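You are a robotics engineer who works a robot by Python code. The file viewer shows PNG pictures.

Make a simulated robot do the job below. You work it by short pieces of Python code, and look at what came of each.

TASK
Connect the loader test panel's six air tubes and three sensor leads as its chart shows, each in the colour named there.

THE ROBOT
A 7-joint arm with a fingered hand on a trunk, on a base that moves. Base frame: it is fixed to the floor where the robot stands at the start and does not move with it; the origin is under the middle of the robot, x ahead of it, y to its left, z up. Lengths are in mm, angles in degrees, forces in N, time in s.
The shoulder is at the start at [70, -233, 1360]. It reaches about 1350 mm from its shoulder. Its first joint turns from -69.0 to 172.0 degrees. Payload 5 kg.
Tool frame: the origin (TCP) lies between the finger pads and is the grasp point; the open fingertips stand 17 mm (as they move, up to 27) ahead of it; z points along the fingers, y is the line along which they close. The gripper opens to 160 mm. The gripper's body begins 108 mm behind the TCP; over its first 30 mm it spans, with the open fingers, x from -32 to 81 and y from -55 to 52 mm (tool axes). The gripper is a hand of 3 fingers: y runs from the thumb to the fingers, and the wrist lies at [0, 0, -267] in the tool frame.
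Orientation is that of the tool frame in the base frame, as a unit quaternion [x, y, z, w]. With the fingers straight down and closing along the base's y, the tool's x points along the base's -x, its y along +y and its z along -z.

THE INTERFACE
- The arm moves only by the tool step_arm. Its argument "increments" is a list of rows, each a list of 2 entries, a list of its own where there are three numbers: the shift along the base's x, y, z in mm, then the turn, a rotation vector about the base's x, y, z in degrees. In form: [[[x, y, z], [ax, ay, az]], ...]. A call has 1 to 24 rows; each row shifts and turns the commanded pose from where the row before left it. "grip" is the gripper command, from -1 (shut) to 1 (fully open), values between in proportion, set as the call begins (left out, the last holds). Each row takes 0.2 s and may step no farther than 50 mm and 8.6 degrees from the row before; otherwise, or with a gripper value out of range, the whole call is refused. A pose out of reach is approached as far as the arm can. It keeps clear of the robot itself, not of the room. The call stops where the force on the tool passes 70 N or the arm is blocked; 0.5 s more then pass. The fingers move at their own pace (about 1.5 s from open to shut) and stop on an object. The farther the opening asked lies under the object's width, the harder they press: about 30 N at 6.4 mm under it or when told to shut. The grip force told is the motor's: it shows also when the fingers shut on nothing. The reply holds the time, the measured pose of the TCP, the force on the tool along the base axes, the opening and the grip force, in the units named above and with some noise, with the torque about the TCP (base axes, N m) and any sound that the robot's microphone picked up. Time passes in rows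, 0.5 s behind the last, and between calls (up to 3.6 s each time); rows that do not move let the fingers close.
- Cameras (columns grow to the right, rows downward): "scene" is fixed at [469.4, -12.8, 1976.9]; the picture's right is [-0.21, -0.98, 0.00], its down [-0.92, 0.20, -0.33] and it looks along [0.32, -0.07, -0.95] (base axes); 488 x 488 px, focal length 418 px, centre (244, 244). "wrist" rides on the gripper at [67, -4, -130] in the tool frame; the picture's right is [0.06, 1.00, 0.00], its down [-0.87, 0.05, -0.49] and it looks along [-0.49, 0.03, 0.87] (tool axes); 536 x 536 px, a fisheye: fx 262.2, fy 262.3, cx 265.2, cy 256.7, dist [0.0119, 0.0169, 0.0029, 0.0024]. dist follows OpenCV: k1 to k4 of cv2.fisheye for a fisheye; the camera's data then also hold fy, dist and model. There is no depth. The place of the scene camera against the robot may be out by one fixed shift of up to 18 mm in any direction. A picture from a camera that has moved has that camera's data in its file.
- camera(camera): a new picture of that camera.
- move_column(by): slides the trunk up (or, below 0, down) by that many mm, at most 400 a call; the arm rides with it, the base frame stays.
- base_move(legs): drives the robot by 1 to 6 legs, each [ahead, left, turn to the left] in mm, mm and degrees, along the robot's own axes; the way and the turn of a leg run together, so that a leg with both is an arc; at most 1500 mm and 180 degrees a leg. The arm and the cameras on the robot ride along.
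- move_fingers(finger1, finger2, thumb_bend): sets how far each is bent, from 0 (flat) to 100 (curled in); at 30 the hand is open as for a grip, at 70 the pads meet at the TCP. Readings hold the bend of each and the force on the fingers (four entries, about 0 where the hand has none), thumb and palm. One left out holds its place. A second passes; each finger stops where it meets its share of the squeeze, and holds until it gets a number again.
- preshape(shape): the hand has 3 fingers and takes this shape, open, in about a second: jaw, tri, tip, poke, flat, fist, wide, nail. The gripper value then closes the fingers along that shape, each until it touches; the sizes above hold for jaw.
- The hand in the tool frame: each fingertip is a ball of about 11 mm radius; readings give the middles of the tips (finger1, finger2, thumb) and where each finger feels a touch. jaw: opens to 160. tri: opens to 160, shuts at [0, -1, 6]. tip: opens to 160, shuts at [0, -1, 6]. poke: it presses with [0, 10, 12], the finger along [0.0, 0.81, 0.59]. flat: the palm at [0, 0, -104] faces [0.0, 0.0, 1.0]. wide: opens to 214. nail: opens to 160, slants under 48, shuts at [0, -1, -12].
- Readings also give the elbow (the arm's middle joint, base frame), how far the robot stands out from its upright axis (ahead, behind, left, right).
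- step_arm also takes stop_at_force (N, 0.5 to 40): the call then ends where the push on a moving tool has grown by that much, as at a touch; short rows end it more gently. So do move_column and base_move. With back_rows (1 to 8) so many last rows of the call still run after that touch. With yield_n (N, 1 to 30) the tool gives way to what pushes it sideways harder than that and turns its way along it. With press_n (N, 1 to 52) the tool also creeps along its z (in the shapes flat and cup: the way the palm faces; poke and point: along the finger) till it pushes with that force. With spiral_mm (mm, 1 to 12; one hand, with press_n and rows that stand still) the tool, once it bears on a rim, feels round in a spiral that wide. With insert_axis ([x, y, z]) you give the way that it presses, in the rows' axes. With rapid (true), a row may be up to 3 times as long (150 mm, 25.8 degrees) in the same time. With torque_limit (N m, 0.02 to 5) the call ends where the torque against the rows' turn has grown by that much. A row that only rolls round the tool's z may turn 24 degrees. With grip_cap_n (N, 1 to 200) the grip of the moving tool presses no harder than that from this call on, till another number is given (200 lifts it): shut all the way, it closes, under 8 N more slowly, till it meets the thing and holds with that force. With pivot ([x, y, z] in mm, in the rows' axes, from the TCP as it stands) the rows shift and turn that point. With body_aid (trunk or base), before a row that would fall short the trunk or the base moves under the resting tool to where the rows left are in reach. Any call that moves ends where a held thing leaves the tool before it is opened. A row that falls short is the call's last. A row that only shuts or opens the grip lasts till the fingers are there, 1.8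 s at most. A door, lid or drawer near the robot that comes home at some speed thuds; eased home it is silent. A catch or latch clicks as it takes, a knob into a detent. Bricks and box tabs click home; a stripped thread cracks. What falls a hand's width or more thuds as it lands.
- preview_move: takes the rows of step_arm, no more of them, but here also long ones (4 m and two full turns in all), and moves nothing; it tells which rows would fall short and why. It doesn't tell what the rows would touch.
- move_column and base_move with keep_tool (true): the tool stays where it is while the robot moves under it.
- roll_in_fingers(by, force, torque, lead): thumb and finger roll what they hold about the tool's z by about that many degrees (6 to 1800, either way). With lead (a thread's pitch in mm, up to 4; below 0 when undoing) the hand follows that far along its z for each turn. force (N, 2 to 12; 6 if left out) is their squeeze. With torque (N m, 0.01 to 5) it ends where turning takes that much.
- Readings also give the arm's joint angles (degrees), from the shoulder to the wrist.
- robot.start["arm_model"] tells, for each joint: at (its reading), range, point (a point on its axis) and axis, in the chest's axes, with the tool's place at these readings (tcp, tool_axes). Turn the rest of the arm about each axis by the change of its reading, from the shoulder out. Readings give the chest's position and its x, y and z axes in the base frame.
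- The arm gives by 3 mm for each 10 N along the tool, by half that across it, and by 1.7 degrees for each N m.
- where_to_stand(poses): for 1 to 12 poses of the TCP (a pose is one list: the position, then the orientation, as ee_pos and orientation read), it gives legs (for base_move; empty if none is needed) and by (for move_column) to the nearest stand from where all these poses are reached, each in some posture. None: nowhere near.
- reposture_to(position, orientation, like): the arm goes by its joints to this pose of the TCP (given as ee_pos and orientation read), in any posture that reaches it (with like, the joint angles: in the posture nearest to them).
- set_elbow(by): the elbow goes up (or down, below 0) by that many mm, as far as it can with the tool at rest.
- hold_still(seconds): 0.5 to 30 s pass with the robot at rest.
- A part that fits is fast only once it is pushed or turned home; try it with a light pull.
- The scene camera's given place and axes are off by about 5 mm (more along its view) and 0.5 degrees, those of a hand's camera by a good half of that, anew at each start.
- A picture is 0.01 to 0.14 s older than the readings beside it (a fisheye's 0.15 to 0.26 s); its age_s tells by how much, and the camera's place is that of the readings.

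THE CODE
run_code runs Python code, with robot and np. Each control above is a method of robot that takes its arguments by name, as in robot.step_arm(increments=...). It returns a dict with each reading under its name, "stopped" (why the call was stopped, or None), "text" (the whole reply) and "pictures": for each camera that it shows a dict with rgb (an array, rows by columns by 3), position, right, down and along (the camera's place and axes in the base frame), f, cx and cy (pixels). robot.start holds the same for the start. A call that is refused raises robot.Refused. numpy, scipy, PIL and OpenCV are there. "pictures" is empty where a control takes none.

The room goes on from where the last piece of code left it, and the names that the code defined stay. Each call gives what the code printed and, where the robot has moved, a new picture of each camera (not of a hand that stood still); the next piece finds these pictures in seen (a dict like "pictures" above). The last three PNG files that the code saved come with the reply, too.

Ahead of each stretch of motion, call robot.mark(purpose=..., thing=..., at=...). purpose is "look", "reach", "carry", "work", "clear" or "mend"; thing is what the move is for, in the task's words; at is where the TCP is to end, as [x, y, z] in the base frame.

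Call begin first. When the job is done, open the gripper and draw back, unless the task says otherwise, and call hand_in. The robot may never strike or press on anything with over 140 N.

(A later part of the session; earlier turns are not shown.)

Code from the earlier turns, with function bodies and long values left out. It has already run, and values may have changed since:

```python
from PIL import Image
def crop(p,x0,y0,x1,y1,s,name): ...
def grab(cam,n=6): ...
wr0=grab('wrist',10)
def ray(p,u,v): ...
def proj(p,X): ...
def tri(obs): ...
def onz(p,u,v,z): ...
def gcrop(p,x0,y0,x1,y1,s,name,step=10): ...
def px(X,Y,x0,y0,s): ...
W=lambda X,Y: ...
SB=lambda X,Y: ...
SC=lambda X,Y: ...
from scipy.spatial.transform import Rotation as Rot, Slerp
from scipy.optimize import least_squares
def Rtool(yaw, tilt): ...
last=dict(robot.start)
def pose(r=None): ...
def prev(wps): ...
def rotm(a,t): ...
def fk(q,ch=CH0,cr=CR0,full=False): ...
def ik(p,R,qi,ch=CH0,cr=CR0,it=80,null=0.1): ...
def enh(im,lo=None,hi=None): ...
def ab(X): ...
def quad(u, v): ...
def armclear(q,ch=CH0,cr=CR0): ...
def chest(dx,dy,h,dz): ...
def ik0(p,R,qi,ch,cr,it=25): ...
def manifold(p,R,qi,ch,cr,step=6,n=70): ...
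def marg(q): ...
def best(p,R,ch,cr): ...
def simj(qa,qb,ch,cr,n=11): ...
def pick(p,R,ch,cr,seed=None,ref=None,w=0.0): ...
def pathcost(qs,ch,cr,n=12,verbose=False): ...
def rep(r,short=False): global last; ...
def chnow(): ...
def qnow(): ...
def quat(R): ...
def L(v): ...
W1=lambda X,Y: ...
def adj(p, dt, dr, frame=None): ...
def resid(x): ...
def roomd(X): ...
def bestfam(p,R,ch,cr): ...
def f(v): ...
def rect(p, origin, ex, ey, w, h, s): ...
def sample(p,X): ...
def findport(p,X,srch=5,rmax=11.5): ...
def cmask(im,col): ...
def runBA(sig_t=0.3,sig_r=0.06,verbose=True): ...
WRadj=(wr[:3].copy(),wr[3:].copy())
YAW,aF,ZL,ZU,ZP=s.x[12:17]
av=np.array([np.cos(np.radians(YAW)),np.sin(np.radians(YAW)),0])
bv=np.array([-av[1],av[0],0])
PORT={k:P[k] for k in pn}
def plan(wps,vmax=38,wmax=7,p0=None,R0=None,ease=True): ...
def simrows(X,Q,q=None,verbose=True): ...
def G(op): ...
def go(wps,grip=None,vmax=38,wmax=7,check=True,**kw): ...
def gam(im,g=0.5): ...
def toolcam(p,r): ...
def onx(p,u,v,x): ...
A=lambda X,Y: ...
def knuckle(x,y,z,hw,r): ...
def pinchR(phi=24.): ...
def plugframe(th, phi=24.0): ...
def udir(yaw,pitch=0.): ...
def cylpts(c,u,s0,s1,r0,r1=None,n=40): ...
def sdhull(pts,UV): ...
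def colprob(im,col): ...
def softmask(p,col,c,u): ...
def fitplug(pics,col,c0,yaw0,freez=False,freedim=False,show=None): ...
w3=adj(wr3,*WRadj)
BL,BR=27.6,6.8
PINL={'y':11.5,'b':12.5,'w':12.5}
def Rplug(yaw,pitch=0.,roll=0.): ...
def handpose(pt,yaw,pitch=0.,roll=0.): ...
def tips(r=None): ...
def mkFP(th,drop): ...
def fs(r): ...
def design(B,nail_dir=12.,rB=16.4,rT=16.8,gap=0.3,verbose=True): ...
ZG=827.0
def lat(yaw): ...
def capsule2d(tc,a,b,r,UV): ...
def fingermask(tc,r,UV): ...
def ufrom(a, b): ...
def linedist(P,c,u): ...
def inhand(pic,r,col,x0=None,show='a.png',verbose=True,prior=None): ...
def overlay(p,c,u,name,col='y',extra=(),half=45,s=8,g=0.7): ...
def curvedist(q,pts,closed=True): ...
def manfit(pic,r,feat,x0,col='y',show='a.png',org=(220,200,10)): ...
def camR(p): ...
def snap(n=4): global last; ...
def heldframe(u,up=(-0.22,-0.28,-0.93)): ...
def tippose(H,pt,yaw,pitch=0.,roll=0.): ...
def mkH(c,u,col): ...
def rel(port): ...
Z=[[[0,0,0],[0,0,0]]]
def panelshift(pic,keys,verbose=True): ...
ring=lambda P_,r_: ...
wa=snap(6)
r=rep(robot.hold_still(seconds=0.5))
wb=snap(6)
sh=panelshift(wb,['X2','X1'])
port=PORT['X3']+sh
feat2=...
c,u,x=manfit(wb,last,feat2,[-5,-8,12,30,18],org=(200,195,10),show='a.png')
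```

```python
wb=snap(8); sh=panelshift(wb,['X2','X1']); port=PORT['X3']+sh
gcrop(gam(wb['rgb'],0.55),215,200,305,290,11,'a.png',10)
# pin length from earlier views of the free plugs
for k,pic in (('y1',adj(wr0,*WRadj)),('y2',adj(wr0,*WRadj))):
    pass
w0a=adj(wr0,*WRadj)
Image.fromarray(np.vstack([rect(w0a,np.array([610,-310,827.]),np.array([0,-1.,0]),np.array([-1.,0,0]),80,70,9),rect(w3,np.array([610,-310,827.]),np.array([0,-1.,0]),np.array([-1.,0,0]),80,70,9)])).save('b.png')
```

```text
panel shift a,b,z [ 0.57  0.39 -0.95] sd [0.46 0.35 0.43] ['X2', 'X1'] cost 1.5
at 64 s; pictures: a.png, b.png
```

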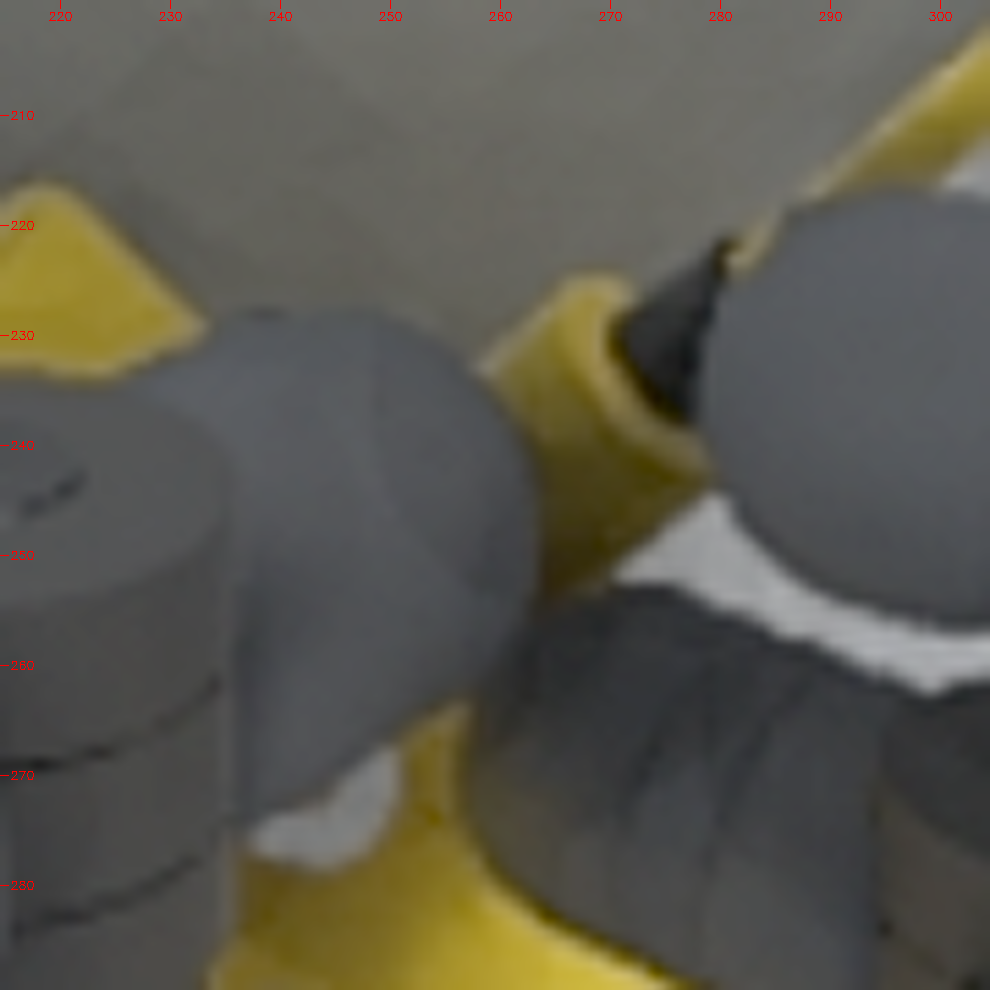

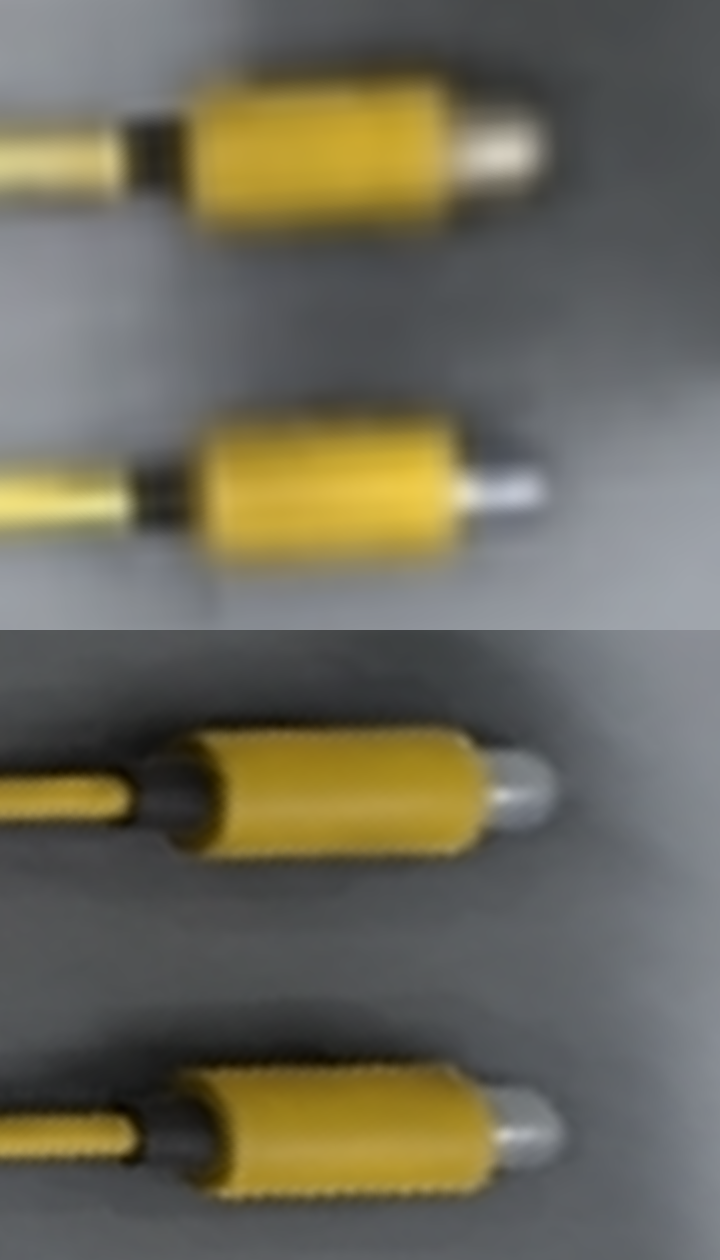

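```python
PINL['y']=11.0
def manfit(pic,r,feat,x0,col='y',show='a.png',org=(220,200,10),port=None,dT=(15.3,1.2),d2=(15.0,1.5)):
    tc=toolcam(pic,r); f1,f2,th=[np.array(t) for t in r['fingertips']]; p,R=pose(r)
    Fq={k:np.array([px(a,b,*org) for a,b in v]) for k,v in feat.items()}
    def res(x):
        u=ufrom(*x[3:5]); c=x[:3]; out=[]
        for k,P_ in Fq.items():
            if k=='sil': out.append(sdhull(proj(tc,cylpts(c,u,-BL/2,BL/2,BR,n=60)),P_))
            else:
                s_,rr={'boot':(-BL/2,4.3),'back':(-BL/2,BR),'front':(BL/2,BR)}[k]
                out.append(sdhull(proj(tc,cylpts(c,u,s_,s_+.01,rr,n=60)),P_))
        e=[(linedist(th,c,u)-dT[0])/dT[1],(linedist(f2,c,u)-d2[0])/d2[1]]
        if port is not None:
            t=p+R@(c+u*(BL/2+PINL[col]-4))-port; e+=[t@bv/0.6,t[2]/0.6]
        return np.r_[np.concatenate(out)/0.4,e]
    s=least_squares(res,np.array(x0,float),diff_step=1e-3); x=s.x; u=ufrom(*x[3:5]); c=x[:3]; cov=np.linalg.inv(s.jac.T@s.jac)
    print('c',c,'phi,tilt',x[3:5],'sd',np.sqrt(np.diag(cov)),'dT %.1f d2 %.1f'%(linedist(th,c,u),linedist(f2,c,u)),'s_T %.1f s_2 %.1f'%((th-c)@u-BL/2,(f2-c)@u-BL/2),'tip',c+u*(BL/2+PINL[col]),'cost %.1f'%s.cost)
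    overlay(tc,c,u,show,col,half=36,s=10,g=0.6)
    return c,u,x
feat3={'boot':[(613,325),(625,365),(655,400),(690,420)],'back':[(590,275),(620,277),(578,340),(600,395),(645,445),(700,475)],'sil':[(490,360),(540,310),(620,577),(700,500)]}
c,u,x=manfit(wb,last,feat3,[-4,-2,14,40,12],org=(215,200,11),port=port)
H=mkH(c,u,'y'); rel(port)
p,R=pose()
for nm,v in dict(link=[-10.5,-47,-34],dip=[-14,-33,-18]).items(): print(nm,(p+R@np.array(v)-port)@av,(p+R@np.array(v)-port)@bv,(p+R@np.array(v)-port)[2])
```

```text
c [-4.18 -1.12 11.71] phi,tilt [37.53 11.75] sd [0.46 0.22 0.73 0.93 1.37] dT 14.6 d2 15.9 s_T -13.7 s_2 -12.2 tip [-23.44 -15.91  16.76] cost 14.5
   tip rel. port: along 3.6 left 0.4 up 0.2 | yaw 6.0 pitch 6.0
link -0.8890388704901914 -28.312487290663082 53.68248401285234
dip -2.6241884321065037 -16.646714888979282 35.65059530781264
at 64 s; pictures: a.png
```

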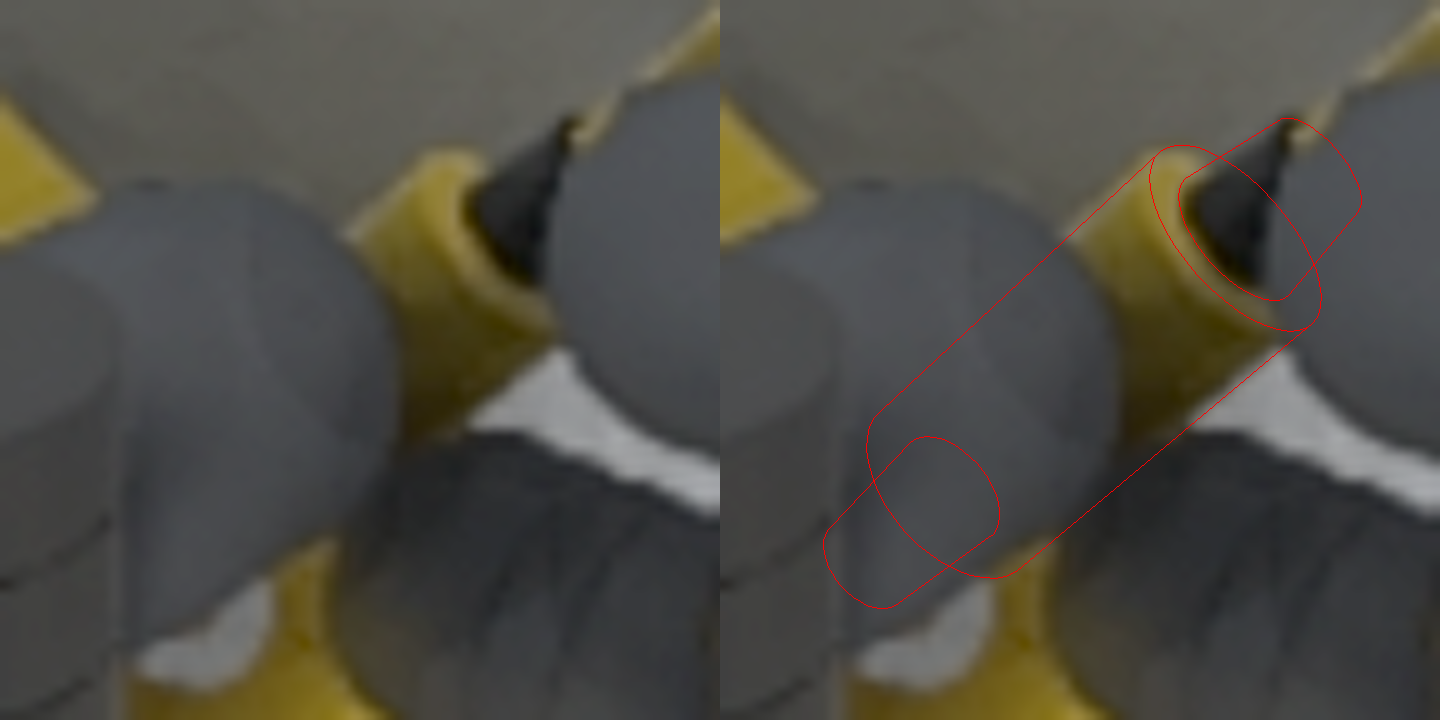

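```python
def f2tip(b): return np.array([-15.,np.interp(b,[70,74.5,78,85],[11,1.4,-6.3,-14]),np.interp(b,[70,74.5,78,85],[6,-0.9,-6.1,-22])])
def f2slant(b): return np.interp(b,[70,74.5,78,85],[43,53,61,80])
def rot_yz(sl,side): # distal direction and dorsal direction for slant sl
    s=np.radians(sl); return np.array([0,-side*np.sin(s),np.cos(s)]),np.array([0,side*np.cos(s),np.sin(s)])
def design2(b2,tilt,hB=11.0,hT=0.3,verbose=True):
    B=f2tip(b2); dB,oB=rot_yz(f2slant(b2),1); N=B+dB*10.6+oB*8+[6.6,0,0]
    def geo(v):
        yT,phi,roll,cx,cy,cz=v; T=np.array([0,yT,5.]); dT,oT=rot_yz(np.interp(yT,[-36,-22,-12],[16,20,24]),-1); NT=T+dT*11.7+oT*8.9+[7.2,0,0]
        u=ufrom(phi,tilt); n0=np.array([0,1.,0]); n0-=u*(n0@u); n0/=np.linalg.norm(n0); F=np.array([u,n0,np.cross(u,n0)]).T@Rot.from_euler('x',roll,degrees=True).as_matrix()
        return T,NT,F,np.array([cx,cy,cz])
    def res(v):
        T,NT,F,C=geo(v); b,t,nt=[F.T@(w-C) for w in (B,T,NT)]
        return [b[0],t[0],np.linalg.norm(b)-16,np.linalg.norm(t)-16.5,b[2]+BR-hB,nt[2]+BR-hT]
    s=least_squares(res,[B[1]-27,28,0,-7,B[1]-13,6]); T,NT,F,C=geo(s.x)
    if verbose:
        print('b2',b2,'tilt',tilt,'yT %.1f phi %.1f'%tuple(s.x[:2]),'down',-F[:,2],'C',C)
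        D2=B-dB*28.5; lk=np.array([-10.5,np.interp(T[1],[-36,-22,-12],[-62,-53,-47]),-34])
        out=''
        for k,v in dict(B=B,N=N,T=T,NT=NT,dip2=D2,dip2rear=D2+[13,0,0],link=lk,cam=[81,-4,-108]).items():
            w=F.T@(np.array(v)-C); out+=' %s%s'%(k,np.round(w,1).tolist())
        print('   ',out)
    return F,C,T
for b2 in (75,76.5,78):
    for tilt in (22,27): design2(b2,tilt,hB=12)
F,C,T=design2(76.5,25,hB=12)
ch,cr=chnow()
for k,(pt,yw) in {'y1':([555,-345,827],-89),'y3':([640,-360,827],-70),'b1':([720,-160,827],-75),'b3':([899,-129,827],-58),'w1':([950,-38,827],3),'w3':([927,153,827],59),'w6':([800,168,827],85),'b5':([629,156,827],165),'y6':([646,32,827],183)}.items():
    R=Rplug(yw)@F.T; print(k,bestfam(np.array(pt)-R@C,R,ch,cr))
```

```text
b2 75 tilt 22 yT -25.5 phi 25.0 down [0.22 0.38 0.9 ] C [ -6.36 -10.35   6.59]
     B[0.0, 15.1, 5.2] N[0.7, 5.6, -6.1] T[-0.0, -15.4, 5.8] NT[1.0, -26.1, -6.5] dip2[-15.3, 38.4, 11.3] dip2rear[-26.2, 31.9, 8.4] link[5.9, -25.9, 54.5] cam[-118.8, -10.9, 81.0]
b2 75 tilt 27 yT -25.5 phi 23.6 down [0.3  0.41 0.86] C [ -5.96 -10.21   6.34]
     B[0.0, 15.1, 5.2] N[1.8, 5.6, -6.1] T[-0.0, -15.5, 5.7] NT[2.1, -26.1, -6.5] dip2[-15.8, 38.3, 10.0] dip2rear[-26.4, 31.9, 6.1] link[1.5, -26.1, 54.7] cam[-125.1, -11.3, 70.0]
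b2 76.5 tilt 22 yT -28.4 phi 23.6 down [0.2  0.43 0.88] C [ -6.58 -13.27   5.05]
     B[0.0, 15.1, 5.2] N[0.8, 4.5, -5.1] T[-0.0, -15.7, 5.2] NT[0.9, -27.1, -6.5] dip2[-14.6, 39.4, 8.4] dip2rear[-25.7, 33.0, 5.8] link[5.0, -23.1, 53.9] cam[-120.2, -2.5, 78.0]
b2 76.5 tilt 27 yT -28.4 phi 21.7 down [0.28 0.46 0.84] C [ -6.19 -13.14   4.82]
     B[0.0, 15.1, 5.2] N[1.7, 4.5, -5.0] T[-0.0, -15.7, 5.1] NT[1.9, -27.1, -6.5] dip2[-14.9, 39.4, 7.1] dip2rear[-25.6, 33.1, 3.5] link[0.5, -23.3, 54.0] cam[-126.4, -2.7, 66.5]
b2 78 tilt 22 yT -31.1 phi 22.3 down [0.19 0.47 0.86] C [ -6.79 -16.13   3.49]
     B[0.0, 15.1, 5.2] N[0.8, 3.5, -4.0] T[-0.0, -15.9, 4.4] NT[0.8, -28.0, -6.5] dip2[-13.9, 40.0, 5.5] dip2rear[-25.1, 33.8, 3.1] link[4.2, -20.2, 53.1] cam[-121.4, 5.3, 74.4]
b2 78 tilt 27 yT -31.1 phi 19.9 down [0.27 0.5  0.83] C [ -6.41 -16.02   3.26]
     B[0.0, 15.1, 5.2] N[1.6, 3.5, -3.9] T[-0.0, -15.9, 4.4] NT[1.8, -28.0, -6.5] dip2[-13.8, 40.0, 4.2] dip2rear[-24.7, 33.8, 0.7] link[-0.5, -20.4, 53.1] cam[-127.4, 5.5, 62.5]
b2 76.5 tilt 25 yT -28.4 phi 22.5 down [0.25 0.44 0.86] C [ -6.35 -13.19   4.92]
     B[0.0, 15.1, 5.2] N[1.3, 4.5, -5.1] T[-0.0, -15.7, 5.1] NT[1.5, -27.1, -6.5] dip2[-14.8, 39.4, 7.7] dip2rear[-25.7, 33.0, 4.4] link[2.3, -23.2, 54.0] cam[-124.0, -2.6, 71.2]
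y1 [([90.0, -23.0, 148.0, 96.0, 13.0, 19.0, 170.0], -1, 144), ([87.0, 24.0, -143.0, 91.0, -66.0, 1.0, 129.0], 4, 9)]
y3 [([14.0, 23.0, -23.0, 91.0, -1.0, -112.0, -31.0], 3, 130), ([86.0, 23.0, -141.0, 85.0, -67.0, -6.0, 109.0], 6, 20)]
b1 [([27.0, 10.0, -33.0, 76.0, -0.0, -116.0, -18.0], -1, 144), ([81.0, 5.0, -135.0, 65.0, -75.0, 6.0, 111.0], 9, 144)]
b3 [([44.0, 0.0, -44.0, 43.0, 31.0, -96.0, -60.0], 19, 22), ([66.0, -9.0, -76.0, 3.0, -71.0, -48.0, 40.0], 1, 1)]
w1 [([54.0, 13.0, -70.0, 58.0, -52.0, -60.0, -14.0], 32, 92), ([57.0, 13.0, -76.0, 57.0, -54.0, -56.0, -8.0], 30, 92)]
w3 [([48.0, 11.0, -63.0, 64.0, -39.0, -43.0, -76.0], 34, 100), ([71.0, 10.0, -111.0, 65.0, -32.0, -21.0, -37.0], 33, 100)]
w6 [([42.0, 19.0, -62.0, 79.0, -48.0, -36.0, -91.0], 36, 114), ([74.0, 17.0, -118.0, 81.0, -25.0, -16.0, -54.0], 29, 87)]
b5 [([53.0, 16.0, -73.0, 69.0, -78.0, -4.0, -148.0], 6, 109), ([72.0, 16.0, -112.0, 75.0, -50.0, 19.0, -130.0], 34, 103)]
y6 [([86.0, -23.0, 146.0, 68.0, 64.0, 24.0, -74.0], 0, 117), ([79.0, 16.0, -125.0, 71.0, -50.0, 32.0, -150.0], 22, 102)]
at 64 s; pictures: none, as the robot has not moved
```

```python
p,R=pose(); cw=p+R@H['c']; print(cw)
place=PORT['X3']-av*80; place[2]=829.
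def cpose(H,pt,yaw,pitch=0.,roll=0.):
    R=Rplug(yaw,pitch,roll)@H['F'].T; return np.asarray(pt,float)-R@H['c'],R
robot.mark(purpose='mend',thing='yellow sensor lead plug',at=L(cpose(H,place,YAW)[0]))
r=go([(p-av*8,R),(p-av*25+[0,0,-3],R),(p+(place+[0,0,10]-cw),R)],vmax=12); fs(r)
if not r['stopped']:
    r=rep(robot.step_arm(increments=[[[0,0,-3.],[0,0,0]]]*6,stop_at_force=2.5)); fs(r); print(tips())
```

```text
[ 911.22 -357.91  870.54]
sim end q [ 22.  12.   7.  79. -44. -82. -90.] min margin 32 min clear 44 rows 8
ee_pos [843.9, -346.2, 850.2] | contact_force [0.8, 0.3, 0.3] | moment [0.01, 0.02, 0.03] | opening 20.4 | grip_force 9.9 | joint angles [21.9, 11.5, 7.2, 79.9, -45.4, -82.6, -89.2] | elbow [270.7, -300.7, 1044.6]  
     ['touch: [-, [-8.7, 3.7, 14.3], [-4.1, -7.1, 10.1]]', "joints allow a turn about the tool's z of: [270.0, -150.0]"]
   tips [[15.0, 18.0, -12.1], [-14.9, 7.1, 1.9], [0.1, -11.0, 2.0]] [71.0, 72.0, 68.0] ff [0.0, 10.0, 0.1, 0.1, 10.3, 0.0] dist 23.5
ee_pos [845.5, -347.2, 839.9] | contact_force [0.0, 0.4, 0.8] | moment [0.02, 0.0, 0.01] | opening 20.4 | grip_force 10.1 | joint angles [21.8, 12.4, 5.7, 78.7, -44.6, -81.0, -88.8] | elbow [268.4, -307.0, 1044.2] | STOP stopped in row 5: the force on the tool changed by as much as was asked; the commanded pose now lies on the row's line, as far along as the tool got
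     ['touch: [-, [-9.9, 3.6, 14.6], [-4.0, -8.0, 9.6]]', "joints allow a turn about the tool's z of: [270.0, -150.0]", "stopped in row 5: the force on the tool changed by as much as was asked; the commanded pose now lies on the row's line, as far along as the tool got"]
   tips [[15.0, 18.0, -12.1], [-14.9, 7.1, 1.9], [0.1, -11.0, 2.0]] [71.0, 72.0, 68.0] ff [0.0, 10.4, 0.0, 0.1, 10.3, 0.1] dist 23.5
[[ 820.35 -340.47  844.07]
 [ 853.92 -332.9   839.11]
 [ 851.99 -356.27  840.74]]
at 68 s; pictures: scene, wrist
```

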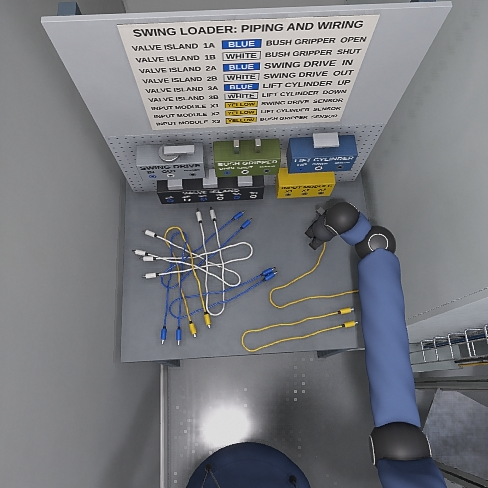

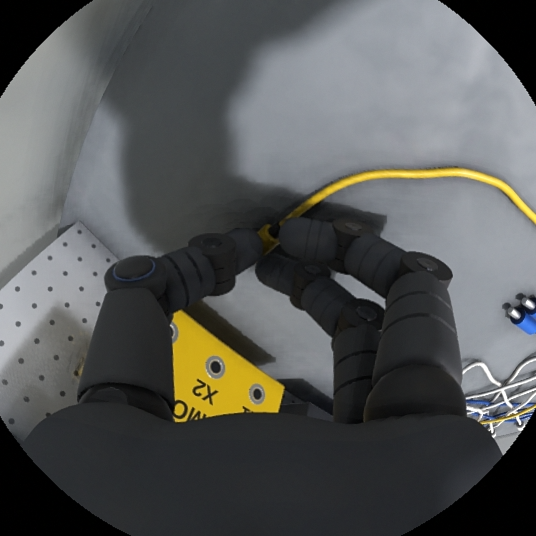

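```python
r=rep(robot.move_fingers(finger2=71,thumb_bend=57.5)); fs(r)
FP,PINCH,T_=design2(75,23,hB=11.7)
SG=7.5
p,R=pose(); cw=p+R@H['c']; cw[2]=ZG
r=go([(p+[0,0,12],R),handpose(cw-udir(YAW+4)*SG+[0,0,28],YAW+4)],vmax=12,wmax=5)
wa=snap(); x,e=fitplug([wa],'y',cw,YAW+5,show='a.png'); print(x,e)
r=rep(robot.move_fingers(finger1=100,finger2=75)); fs(r)
```

```text
ee_pos [844.9, -347.4, 840.3] | contact_force [0.2, -0.4, 0.8] | moment [0.0, -0.02, 0.0] | opening 44.8 | grip_force 0.0 | joint angles [21.7, 12.3, 5.8, 78.8, -44.7, -81.1, -88.8] | elbow [267.8, -307.6, 1044.4]  
     ['mean force: [-0.09, 0.04, 0.25]']
   tips [[15.0, 18.0, -12.1], [-15.0, 7.7, 4.6], [0.1, -37.7, 5.1]] [71.0, 71.0, 57.0] ff [0.0, 0.0, 0.0, 0.1, 0.0, 0.0] dist 47.8
b2 75 tilt 23 yT -25.7 phi 24.6 down [0.23 0.4  0.89] C [ -6.31 -10.48   6.38]
     B[0.0, 15.2, 4.9] N[0.9, 5.6, -6.4] T[-0.0, -15.5, 5.8] NT[1.2, -26.2, -6.5] dip2[-15.4, 38.5, 10.6] dip2rear[-26.3, 32.1, 7.6] link[4.9, -25.6, 54.6] cam[-120.2, -10.2, 78.7]
sim end q [ 19.  21. -12.  86. -27. -80. -76.] min margin 33 min clear 58 rows 7
ee_pos [833.0, -338.7, 853.7] | contact_force [0.7, 0.1, 0.5] | moment [-0.02, 0.01, 0.01] | opening 45.4 | grip_force 0.0 | joint angles [19.0, 21.1, -12.5, 86.3, -27.4, -80.7, -75.5] | elbow [238.1, -375.4, 1055.0]  
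     ["joints allow a turn about the tool's z of: [230.0, -210.0]"]
[ 854.75 -353.24  827.    -25.39   27.6     6.8 ] 0.08554174002121487
ee_pos [833.1, -338.4, 853.8] | contact_force [-0.1, -0.5, -0.4] | moment [0.02, 0.0, -0.04] | opening 34.8 | grip_force 0.0 | joint angles [18.9, 21.0, -12.3, 86.3, -27.6, -80.6, -75.6] | elbow [238.1, -375.4, 1055.0]  
     ['mean force: [-0.11, -0.29, 0.02]']
   tips [[14.5, -20.2, -42.8], [-15.3, -0.1, -1.2], [-1.1, -33.8, 2.3]] [94.0, 75.0, 41.0] ff [0.0, 0.1, 0.0, 0.1, 0.1, 0.1] dist 36.7
at 72 s; pictures: scene, wrist, a.png
```

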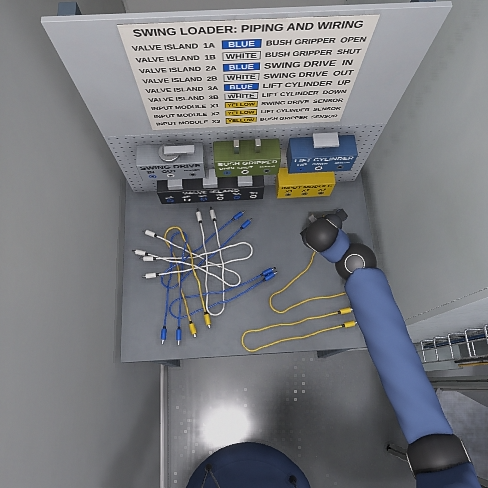

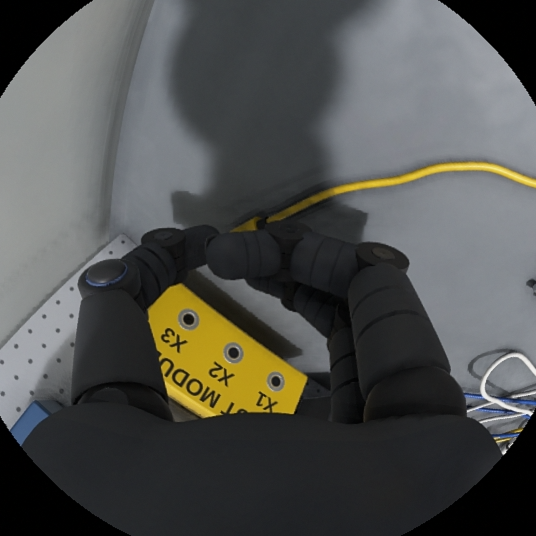

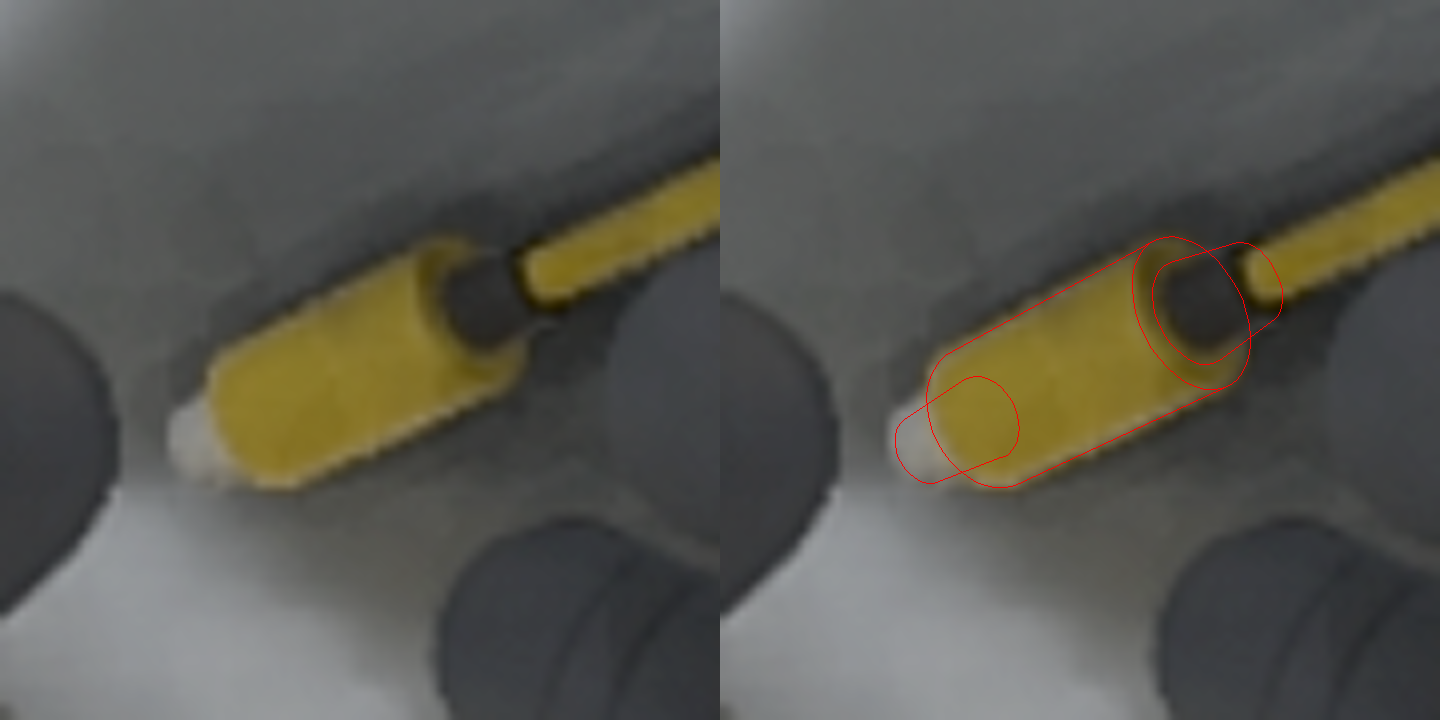

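```python
c4=x[:3].copy(); yaw4=x[3]
r=rep(robot.hold_still(seconds=0.5)); fs(r)
wa=snap(); gcrop(gam(wa['rgb'],0.55),80,190,440,370,4,'a.png',10)
```

```text
ee_pos [833.2, -338.3, 853.8] | contact_force [-0.1, -0.1, 0.1] | moment [0.01, 0.0, 0.02] | opening 37.3 | grip_force 0.1 | joint angles [18.9, 21.0, -12.3, 86.3, -27.6, -80.6, -75.6] | elbow [238.1, -375.4, 1055.0]  
     ['mean force: [-0.23, 0.31, 0.22]']
   tips [[15.3, -25.2, -53.0], [-15.3, -0.1, -1.2], [-0.4, -27.9, -1.3]] [100.0, 75.0, 58.0] ff [0.0, 0.0, 0.0, 0.1, 0.1, 0.1] dist 31.5
at 72 s; pictures: scene, wrist, a.png
```

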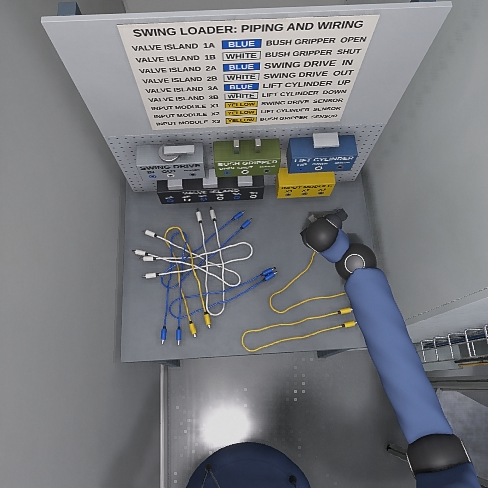

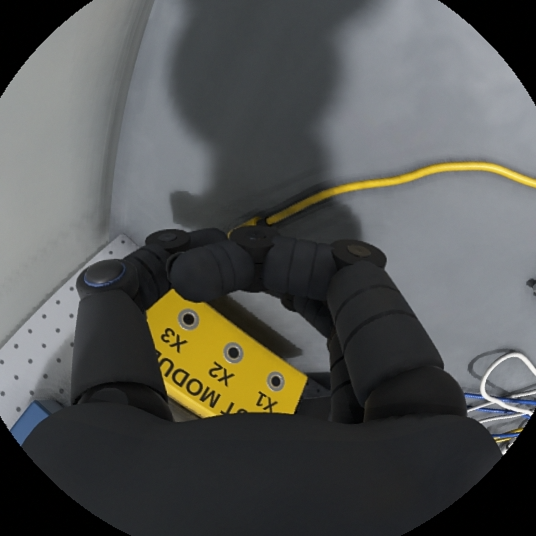

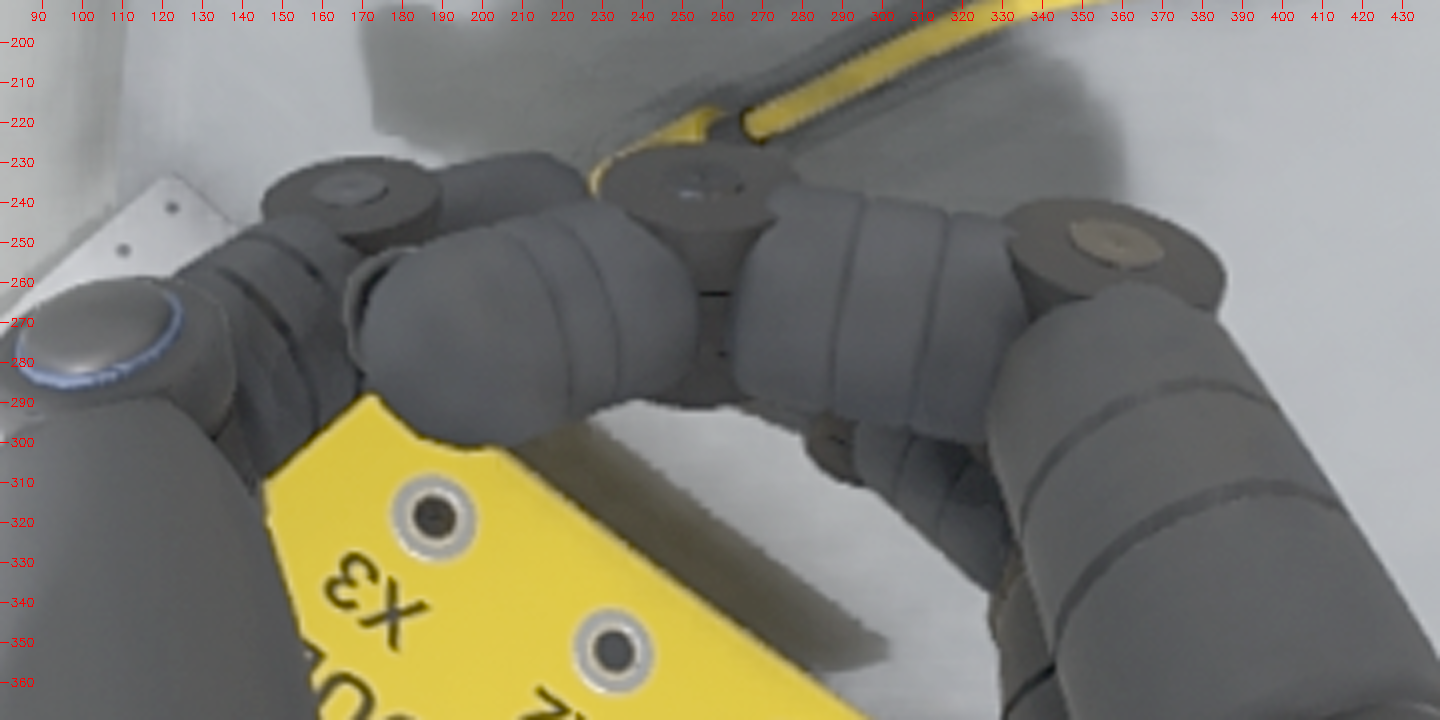

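```python
r=rep(robot.move_fingers(finger1=74)); fs(r)
r=rep(robot.step_arm(increments=Z,grip=G(8))); fs(r)
r=rep(robot.move_fingers(finger2=75,thumb_bend=30)); fs(r)
r=rep(robot.move_fingers(thumb_bend=58.5)); fs(r)
```

```text
ee_pos [833.2, -338.4, 853.8] | contact_force [-1.0, -0.2, -0.3] | moment [0.01, 0.01, -0.01] | opening 14.8 | grip_force 0.0 | joint angles [18.9, 21.0, -12.3, 86.3, -27.6, -80.6, -75.6] | elbow [238.1, -375.4, 1055.0]  
     ['mean force: [0.03, 0.07, 0.03]']
   tips [[15.0, -12.6, -22.7], [-15.3, -0.1, -1.2], [-0.6, -27.1, -2.8]] [85.0, 75.0, 58.0] ff [0.1, 0.0, 0.0, 0.0, 0.1, 0.0] dist 30.8
ee_pos [833.9, -338.3, 854.6] | contact_force [0.6, 0.7, 0.2] | moment [0.01, -0.01, 0.0] | opening 7.3 | grip_force 0.0 | joint angles [19.0, 21.0, -12.3, 86.3, -27.5, -80.6, -75.6] | elbow [232.8, -377.9, 1054.1]  
     ['mean force: [-0.32, 0.2, 0.22]', "joints allow a turn about the tool's z of: [230.0, -210.0]"]
   tips [[15.0, 13.8, -12.2], [-14.8, 14.3, -12.5], [0.1, -16.0, -12.6]] [73.0, 73.0, 59.0] ff [0.1, 0.1, 0.0, 0.0, 0.1, 0.1] dist 33.8
ee_pos [833.9, -338.2, 854.6] | contact_force [0.0, 0.0, -0.1] | moment [0.0, 0.0, -0.01] | opening 77.5 | grip_force 0.0 | joint angles [19.0, 21.0, -12.3, 86.3, -27.5, -80.6, -75.6] | elbow [232.8, -377.9, 1054.1]  
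     ['mean force: [0.22, -0.22, 0.11]']
   tips [[15.0, 13.8, -12.2], [-15.3, -1.7, -3.3], [0.2, -75.5, 7.8]] [73.0, 76.0, 32.0] ff [0.0, 0.0, 0.0, 0.0, 0.1, 0.1] dist 76.2
ee_pos [833.9, -338.2, 854.6] | contact_force [0.7, -1.1, -0.8] | moment [0.03, -0.01, -0.03] | opening 41.2 | grip_force 0.1 | joint angles [19.0, 21.0, -12.3, 86.3, -27.5, -80.6, -75.6] | elbow [232.8, -377.9, 1054.1]  
     ['mean force: [0.09, 0.25, -0.07]']
   tips [[15.0, 13.8, -12.2], [-15.9, -0.2, -2.5], [-0.3, -36.8, 5.4]] [73.0, 75.0, 58.0] ff [0.0, 0.0, 0.0, 0.0, 0.0, 0.0] dist 40.6
at 77 s; pictures: scene, wrist
```

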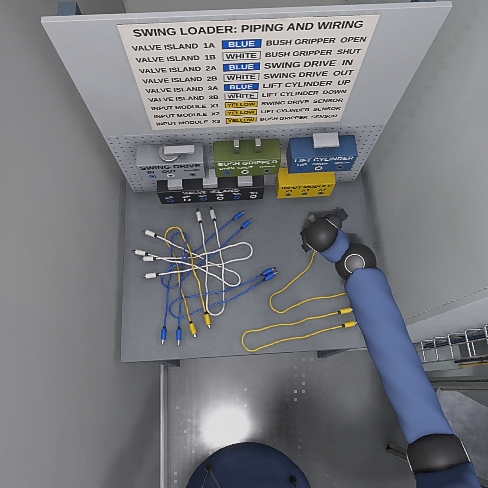

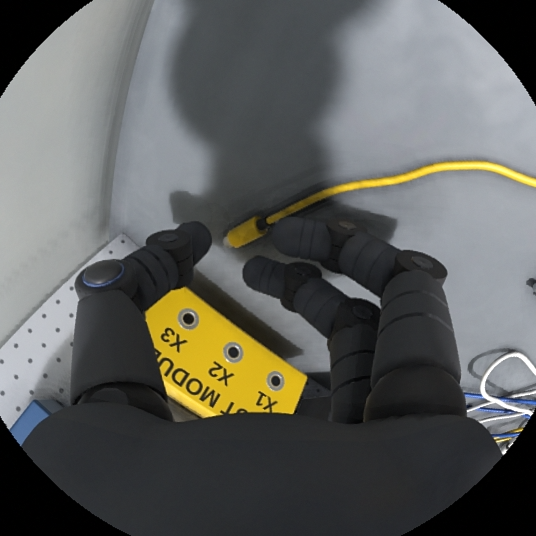

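```python
FP,PINCH,T_=design2(75.2,20,hB=12.6)
for nm,v in dict(f1=[15,13.8,-12.2],f1nail=[21.6,7.5,-0.5],f1dip=[28,37,-27]).items(): print(nm,FP.T@(np.array(v)-PINCH))
wa=snap(); x,e=fitplug([wa],'y',c4,yaw4); print(x,e)
c4=(c4+x[:3])/2; yaw4=(yaw4+x[3])/2
SG=7.5
g=c4-udir(yaw4)*SG+lat(yaw4)*2.0; g[2]=ZG
robot.mark(purpose='mend',thing='yellow sensor lead plug',at=L(handpose(g,yaw4+2)[0]))
rows,X,Q=plan([handpose(g+[0,0,13],yaw4+2)],vmax=8,wmax=6)
rows+=[[[0,0,-4.],[0,0,0]]]*2+[[[0,0,-2.5],[0,0,0]]]*2
r=rep(robot.step_arm(increments=rows,stop_at_force=3)); fs(r)
wa=snap(); p,R=pose(); print('seat',p+R@PINCH,g)
x,e=fitplug([wa],'y',c4,yaw4,show='a.png'); print(x,e,FP.T@(R.T@(x[:3]-p)-PINCH))
```

```text
b2 75.2 tilt 20 yT -25.6 phi 25.6 down [0.19 0.37 0.91] C [ -6.5 -10.5   6.8]
     B[0.0, 14.9, 5.8] N[0.4, 5.4, -5.5] T[-0.0, -15.4, 5.9] NT[0.5, -26.1, -6.5] dip2[-15.1, 38.2, 12.3] dip2rear[-26.1, 31.7, 9.8] link[7.6, -26.0, 54.3] cam[-116.0, -11.3, 85.4]
f1 [-34.59  14.1    4.28]
f1nail [-33.62   2.84  -5.33]
f1dip [-60.1   30.51   6.77]
[ 855.12 -354.47  827.    -24.86   27.6     6.8 ] 0.0898071719272723
ee_pos [841.1, -338.2, 832.4] | contact_force [-0.1, 0.5, 1.2] | moment [0.04, 0.03, -0.02] | opening 40.5 | grip_force 0.2 | joint angles [23.4, 18.9, -16.1, 78.7, -18.8, -87.5, -66.1] | elbow [277.3, -355.4, 1060.5] | STOP stopped in row 10: the force on the tool changed by as much as was asked; the commanded pose now lies on the row's line, as far along as the tool got
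     ['touch: [[16.7, 44.7, -8.0], -, -]', "joints allow a turn about the tool's z of: [290.0, -190.0]", "stopped in row 10: the force on the tool changed by as much as was asked; the commanded pose now lies on the row's line, as far along as the tool got"]
   tips [[15.0, 13.8, -12.2], [-15.9, -0.2, -2.5], [0.5, -36.1, 4.9]] [73.0, 75.0, 58.0] ff [1.0, 0.0, 0.0, 0.1, 0.0, 0.1] dist 40.2
seat [ 849.63 -350.23  829.56] [ 848.99 -348.86  827.  ]
[ 855.64 -355.71  827.    -24.45   27.6     6.8 ] 0.10324371536629602 [ 7.68 -2.71 -2.53]
at 80 s; pictures: scene, wrist, a.png
```

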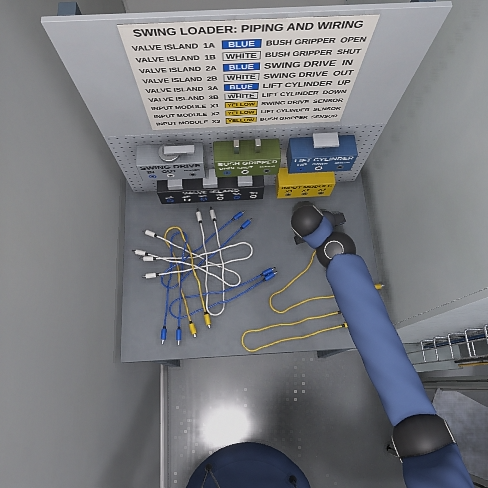

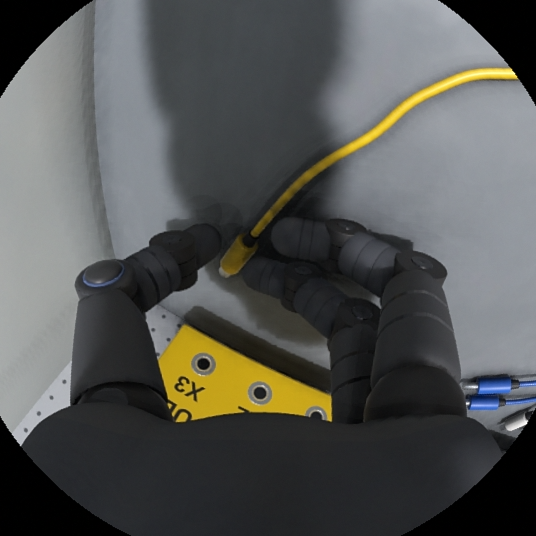

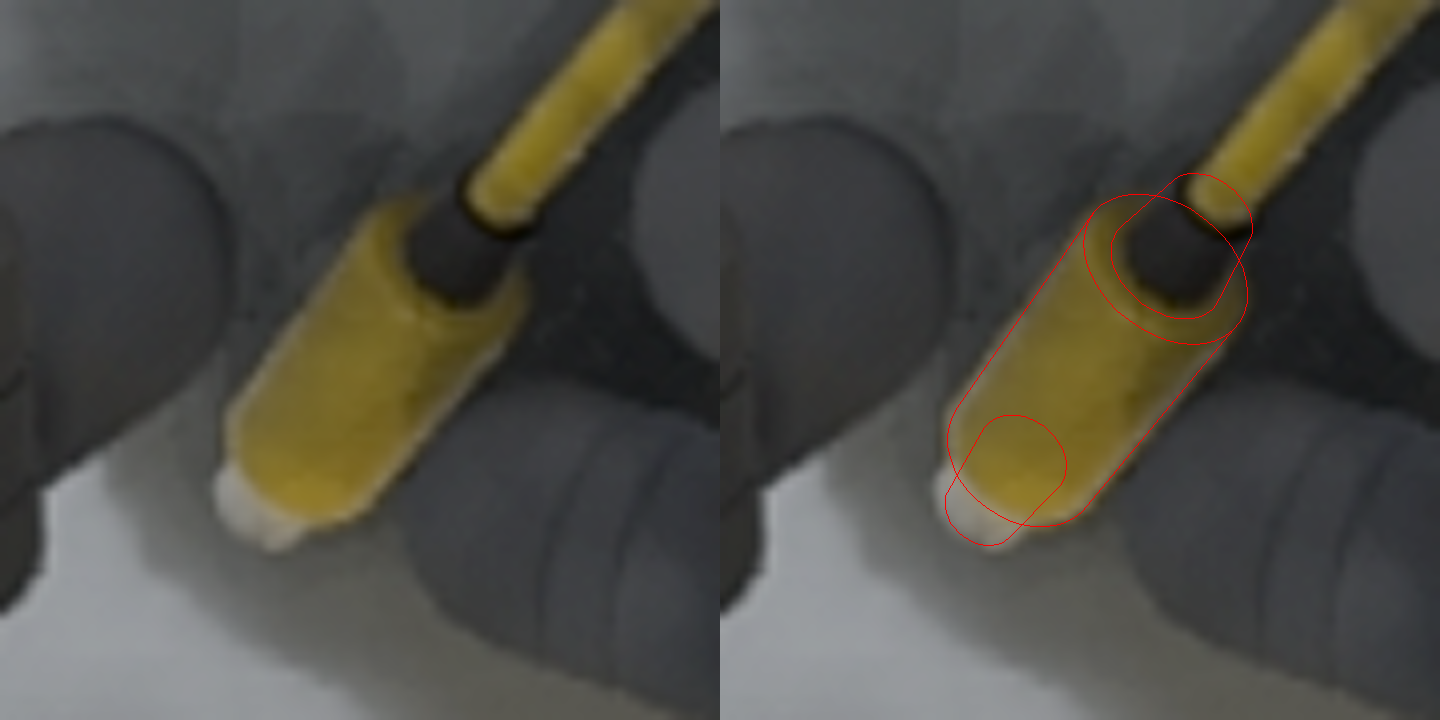

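```python
K1=np.array([16.7,44.7,-8.0])
print('now',FP.T@(K1-PINCH))
for tl,hB,hT in [(20,12.6,0.3),(18,12.6,0.3),(18,13.6,0.3),(18,14.2,0),(17,13.6,0),(16,13,0),(19,14.6,0)]:
    F,C,T=design2(75.2,tl,hB=hB,hT=hT); print('   K1',F.T@(K1-C))
```

```text
now [-47.16  38.15 -11.18]
b2 75.2 tilt 20 yT -25.6 phi 25.6 down [0.19 0.37 0.91] C [ -6.5 -10.5   6.8]
     B[0.0, 14.9, 5.8] N[0.4, 5.4, -5.5] T[-0.0, -15.4, 5.9] NT[0.5, -26.1, -6.5] dip2[-15.1, 38.2, 12.3] dip2rear[-26.1, 31.7, 9.8] link[7.6, -26.0, 54.3] cam[-116.0, -11.3, 85.4]
   K1 [-47.16  38.15 -11.18]
b2 75.2 tilt 18 yT -25.6 phi 26.2 down [0.16 0.35 0.92] C [ -6.68 -10.58   6.87]
     B[0.0, 14.9, 5.8] N[-0.0, 5.3, -5.5] T[-0.0, -15.4, 5.9] NT[0.1, -26.1, -6.5] dip2[-14.8, 38.2, 12.9] dip2rear[-25.9, 31.8, 10.8] link[9.4, -26.0, 54.0] cam[-113.1, -11.2, 89.5]
   K1 [-47.74  38.15  -9.48]
b2 75.2 tilt 18 yT -24.9 phi 26.7 down [0.17 0.33 0.93] C [ -6.62 -10.03   7.44]
     B[0.0, 14.5, 6.8] N[0.0, 5.1, -4.7] T[-0.0, -15.3, 6.1] NT[0.2, -25.7, -6.5] dip2[-15.0, 37.5, 14.3] dip2rear[-26.1, 31.0, 12.1] link[9.7, -26.9, 54.1] cam[-112.7, -14.2, 90.2]
   K1 [-47.97  37.59  -7.95]
b2 75.2 tilt 18 yT -24.7 phi 27.0 down [0.18 0.32 0.93] C [-6.59 -9.77  7.68]
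     B[0.0, 14.2, 7.4] N[0.0, 5.1, -4.3] T[-0.0, -15.3, 6.1] NT[0.2, -25.5, -6.8] dip2[-15.1, 37.0, 15.4] dip2rear[-26.1, 30.5, 13.1] link[9.8, -28.0, 53.8] cam[-112.5, -16.6, 90.3]
   K1 [-48.08  37.38  -6.84]
b2 75.2 tilt 17 yT -25.1 phi 26.9 down [0.16 0.32 0.93] C [ -6.72 -10.17   7.38]
     B[0.0, 14.5, 6.8] N[-0.2, 5.2, -4.8] T[-0.0, -15.4, 5.9] NT[-0.1, -25.7, -6.8] dip2[-14.9, 37.4, 14.8] dip2rear[-26.0, 31.0, 12.7] link[10.5, -27.4, 53.6] cam[-111.2, -14.8, 91.9]
   K1 [-48.19  37.76  -6.9 ]
b2 75.2 tilt 16 yT -25.4 phi 26.8 down [0.14 0.32 0.94] C [ -6.85 -10.55   7.07]
     B[0.0, 14.7, 6.2] N[-0.4, 5.4, -5.3] T[-0.0, -15.5, 5.8] NT[-0.3, -25.9, -6.8] dip2[-14.6, 37.9, 14.2] dip2rear[-25.8, 31.4, 12.4] link[11.2, -26.9, 53.4] cam[-109.9, -13.0, 93.5]
   K1 [-48.3   38.12  -6.96]
b2 75.2 tilt 19 yT -24.4 phi 26.9 down [0.2  0.32 0.93] C [-6.47 -9.47  7.87]
     B[0.0, 14.0, 7.8] N[0.3, 4.9, -4.0] T[-0.0, -15.3, 6.1] NT[0.4, -25.3, -6.8] dip2[-15.3, 36.7, 15.7] dip2rear[-26.3, 30.1, 13.2] link[9.1, -28.4, 54.0] cam[-113.8, -17.8, 88.5]
   K1 [-47.91  37.12  -7.09]
at 80 s; pictures: none, as the robot has not moved
```

```python
seat=p+R@PINCH
FP,PINCH,T_=design2(75.2,18,hB=13.6,verbose=False)
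rows,X,Q=plan([handpose(seat,yaw4+1)],vmax=4,wmax=2.5,ease=False)
rows+=[[[0,0,-1.3],[0,0,0]]]*3
r=rep(robot.step_arm(increments=rows,stop_at_force=2.5)); fs(r); print(tips())
wa=snap(); p,R=pose(); print('seat',p+R@PINCH,g)
r=rep(robot.move_fingers(thumb_bend=64)); fs(r); print(tips())
r=rep(robot.move_fingers(finger2=78.5)); fs(r); print(tips())
wa=snap(); gcrop(gam(wa['rgb'],0.55),200,200,300,300,10,'a.png',10)
```

```text
ee_pos [839.9, -338.5, 831.6] | contact_force [0.3, 0.7, 2.0] | moment [0.07, 0.03, -0.01] | opening 40.7 | grip_force 0.1 | joint angles [23.6, 17.4, -13.7, 77.7, -19.5, -88.6, -66.9] | elbow [277.7, -344.4, 1060.9]  
     ['touch: [[16.5, 43.5, -7.7], -, -]', "joints allow a turn about the tool's z of: [300.0, -190.0]"]
   tips [[15.0, 13.8, -12.2], [-15.9, -0.2, -2.5], [0.5, -36.1, 4.9]] [73.0, 75.0, 58.0] ff [1.1, 0.0, 0.0, 0.1, 0.0, 0.0] dist 40.2
[[ 822.29 -323.08  835.64]
 [ 855.   -336.25  836.69]
 [ 841.77 -374.07  839.26]]
seat [ 850.18 -349.22  826.92] [ 848.99 -348.86  827.  ]
ee_pos [842.0, -338.8, 832.3] | contact_force [-1.2, -1.7, 4.3] | moment [-0.06, -0.02, -0.01] | opening 27.9 | grip_force 7.8 | joint angles [23.7, 17.5, -13.8, 77.7, -19.4, -88.6, -66.8] | elbow [278.8, -345.0, 1060.7]  
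     ['mean force: [-0.33, -0.8, 2.31]', 'touch: [-, [-10.3, -1.8, 8.3], [-4.1, -14.5, 6.8]]']
   tips [[16.3, 14.7, -11.9], [-15.2, 3.5, -0.1], [0.0, -22.3, 4.6]] [73.0, 74.0, 65.0] ff [0.0, 6.7, 0.1, 0.0, 9.6, 0.0] dist 30.3
[[ 823.1  -322.8   835.47]
 [ 856.73 -333.89  833.8 ]
 [ 843.81 -361.24  835.68]]
ee_pos [842.3, -338.6, 830.7] | contact_force [-0.6, 0.4, 2.6] | moment [0.14, 0.08, 0.01] | opening 30.1 | grip_force 9.7 | joint angles [23.7, 17.3, -13.4, 77.6, -19.6, -88.6, -67.0] | elbow [282.3, -341.6, 1060.8]  
     ['mean force: [-0.43, 0.08, 3.33]', 'touch: [[17.0, 42.7, -8.4], [-8.5, -3.0, 9.2], [-3.6, -15.6, 6.7]]']
   tips [[14.9, 14.2, -11.8], [-15.2, 1.6, -2.0], [0.3, -23.5, 5.7]] [73.0, 75.0, 64.0] ff [2.9, 8.5, 0.0, 0.0, 8.5, 0.1] dist 30.5
[[ 824.86 -322.93  834.32]
 [ 856.76 -334.9   834.57]
 [ 844.03 -362.58  833.31]]
at 84 s; pictures: scene, wrist, a.png
```

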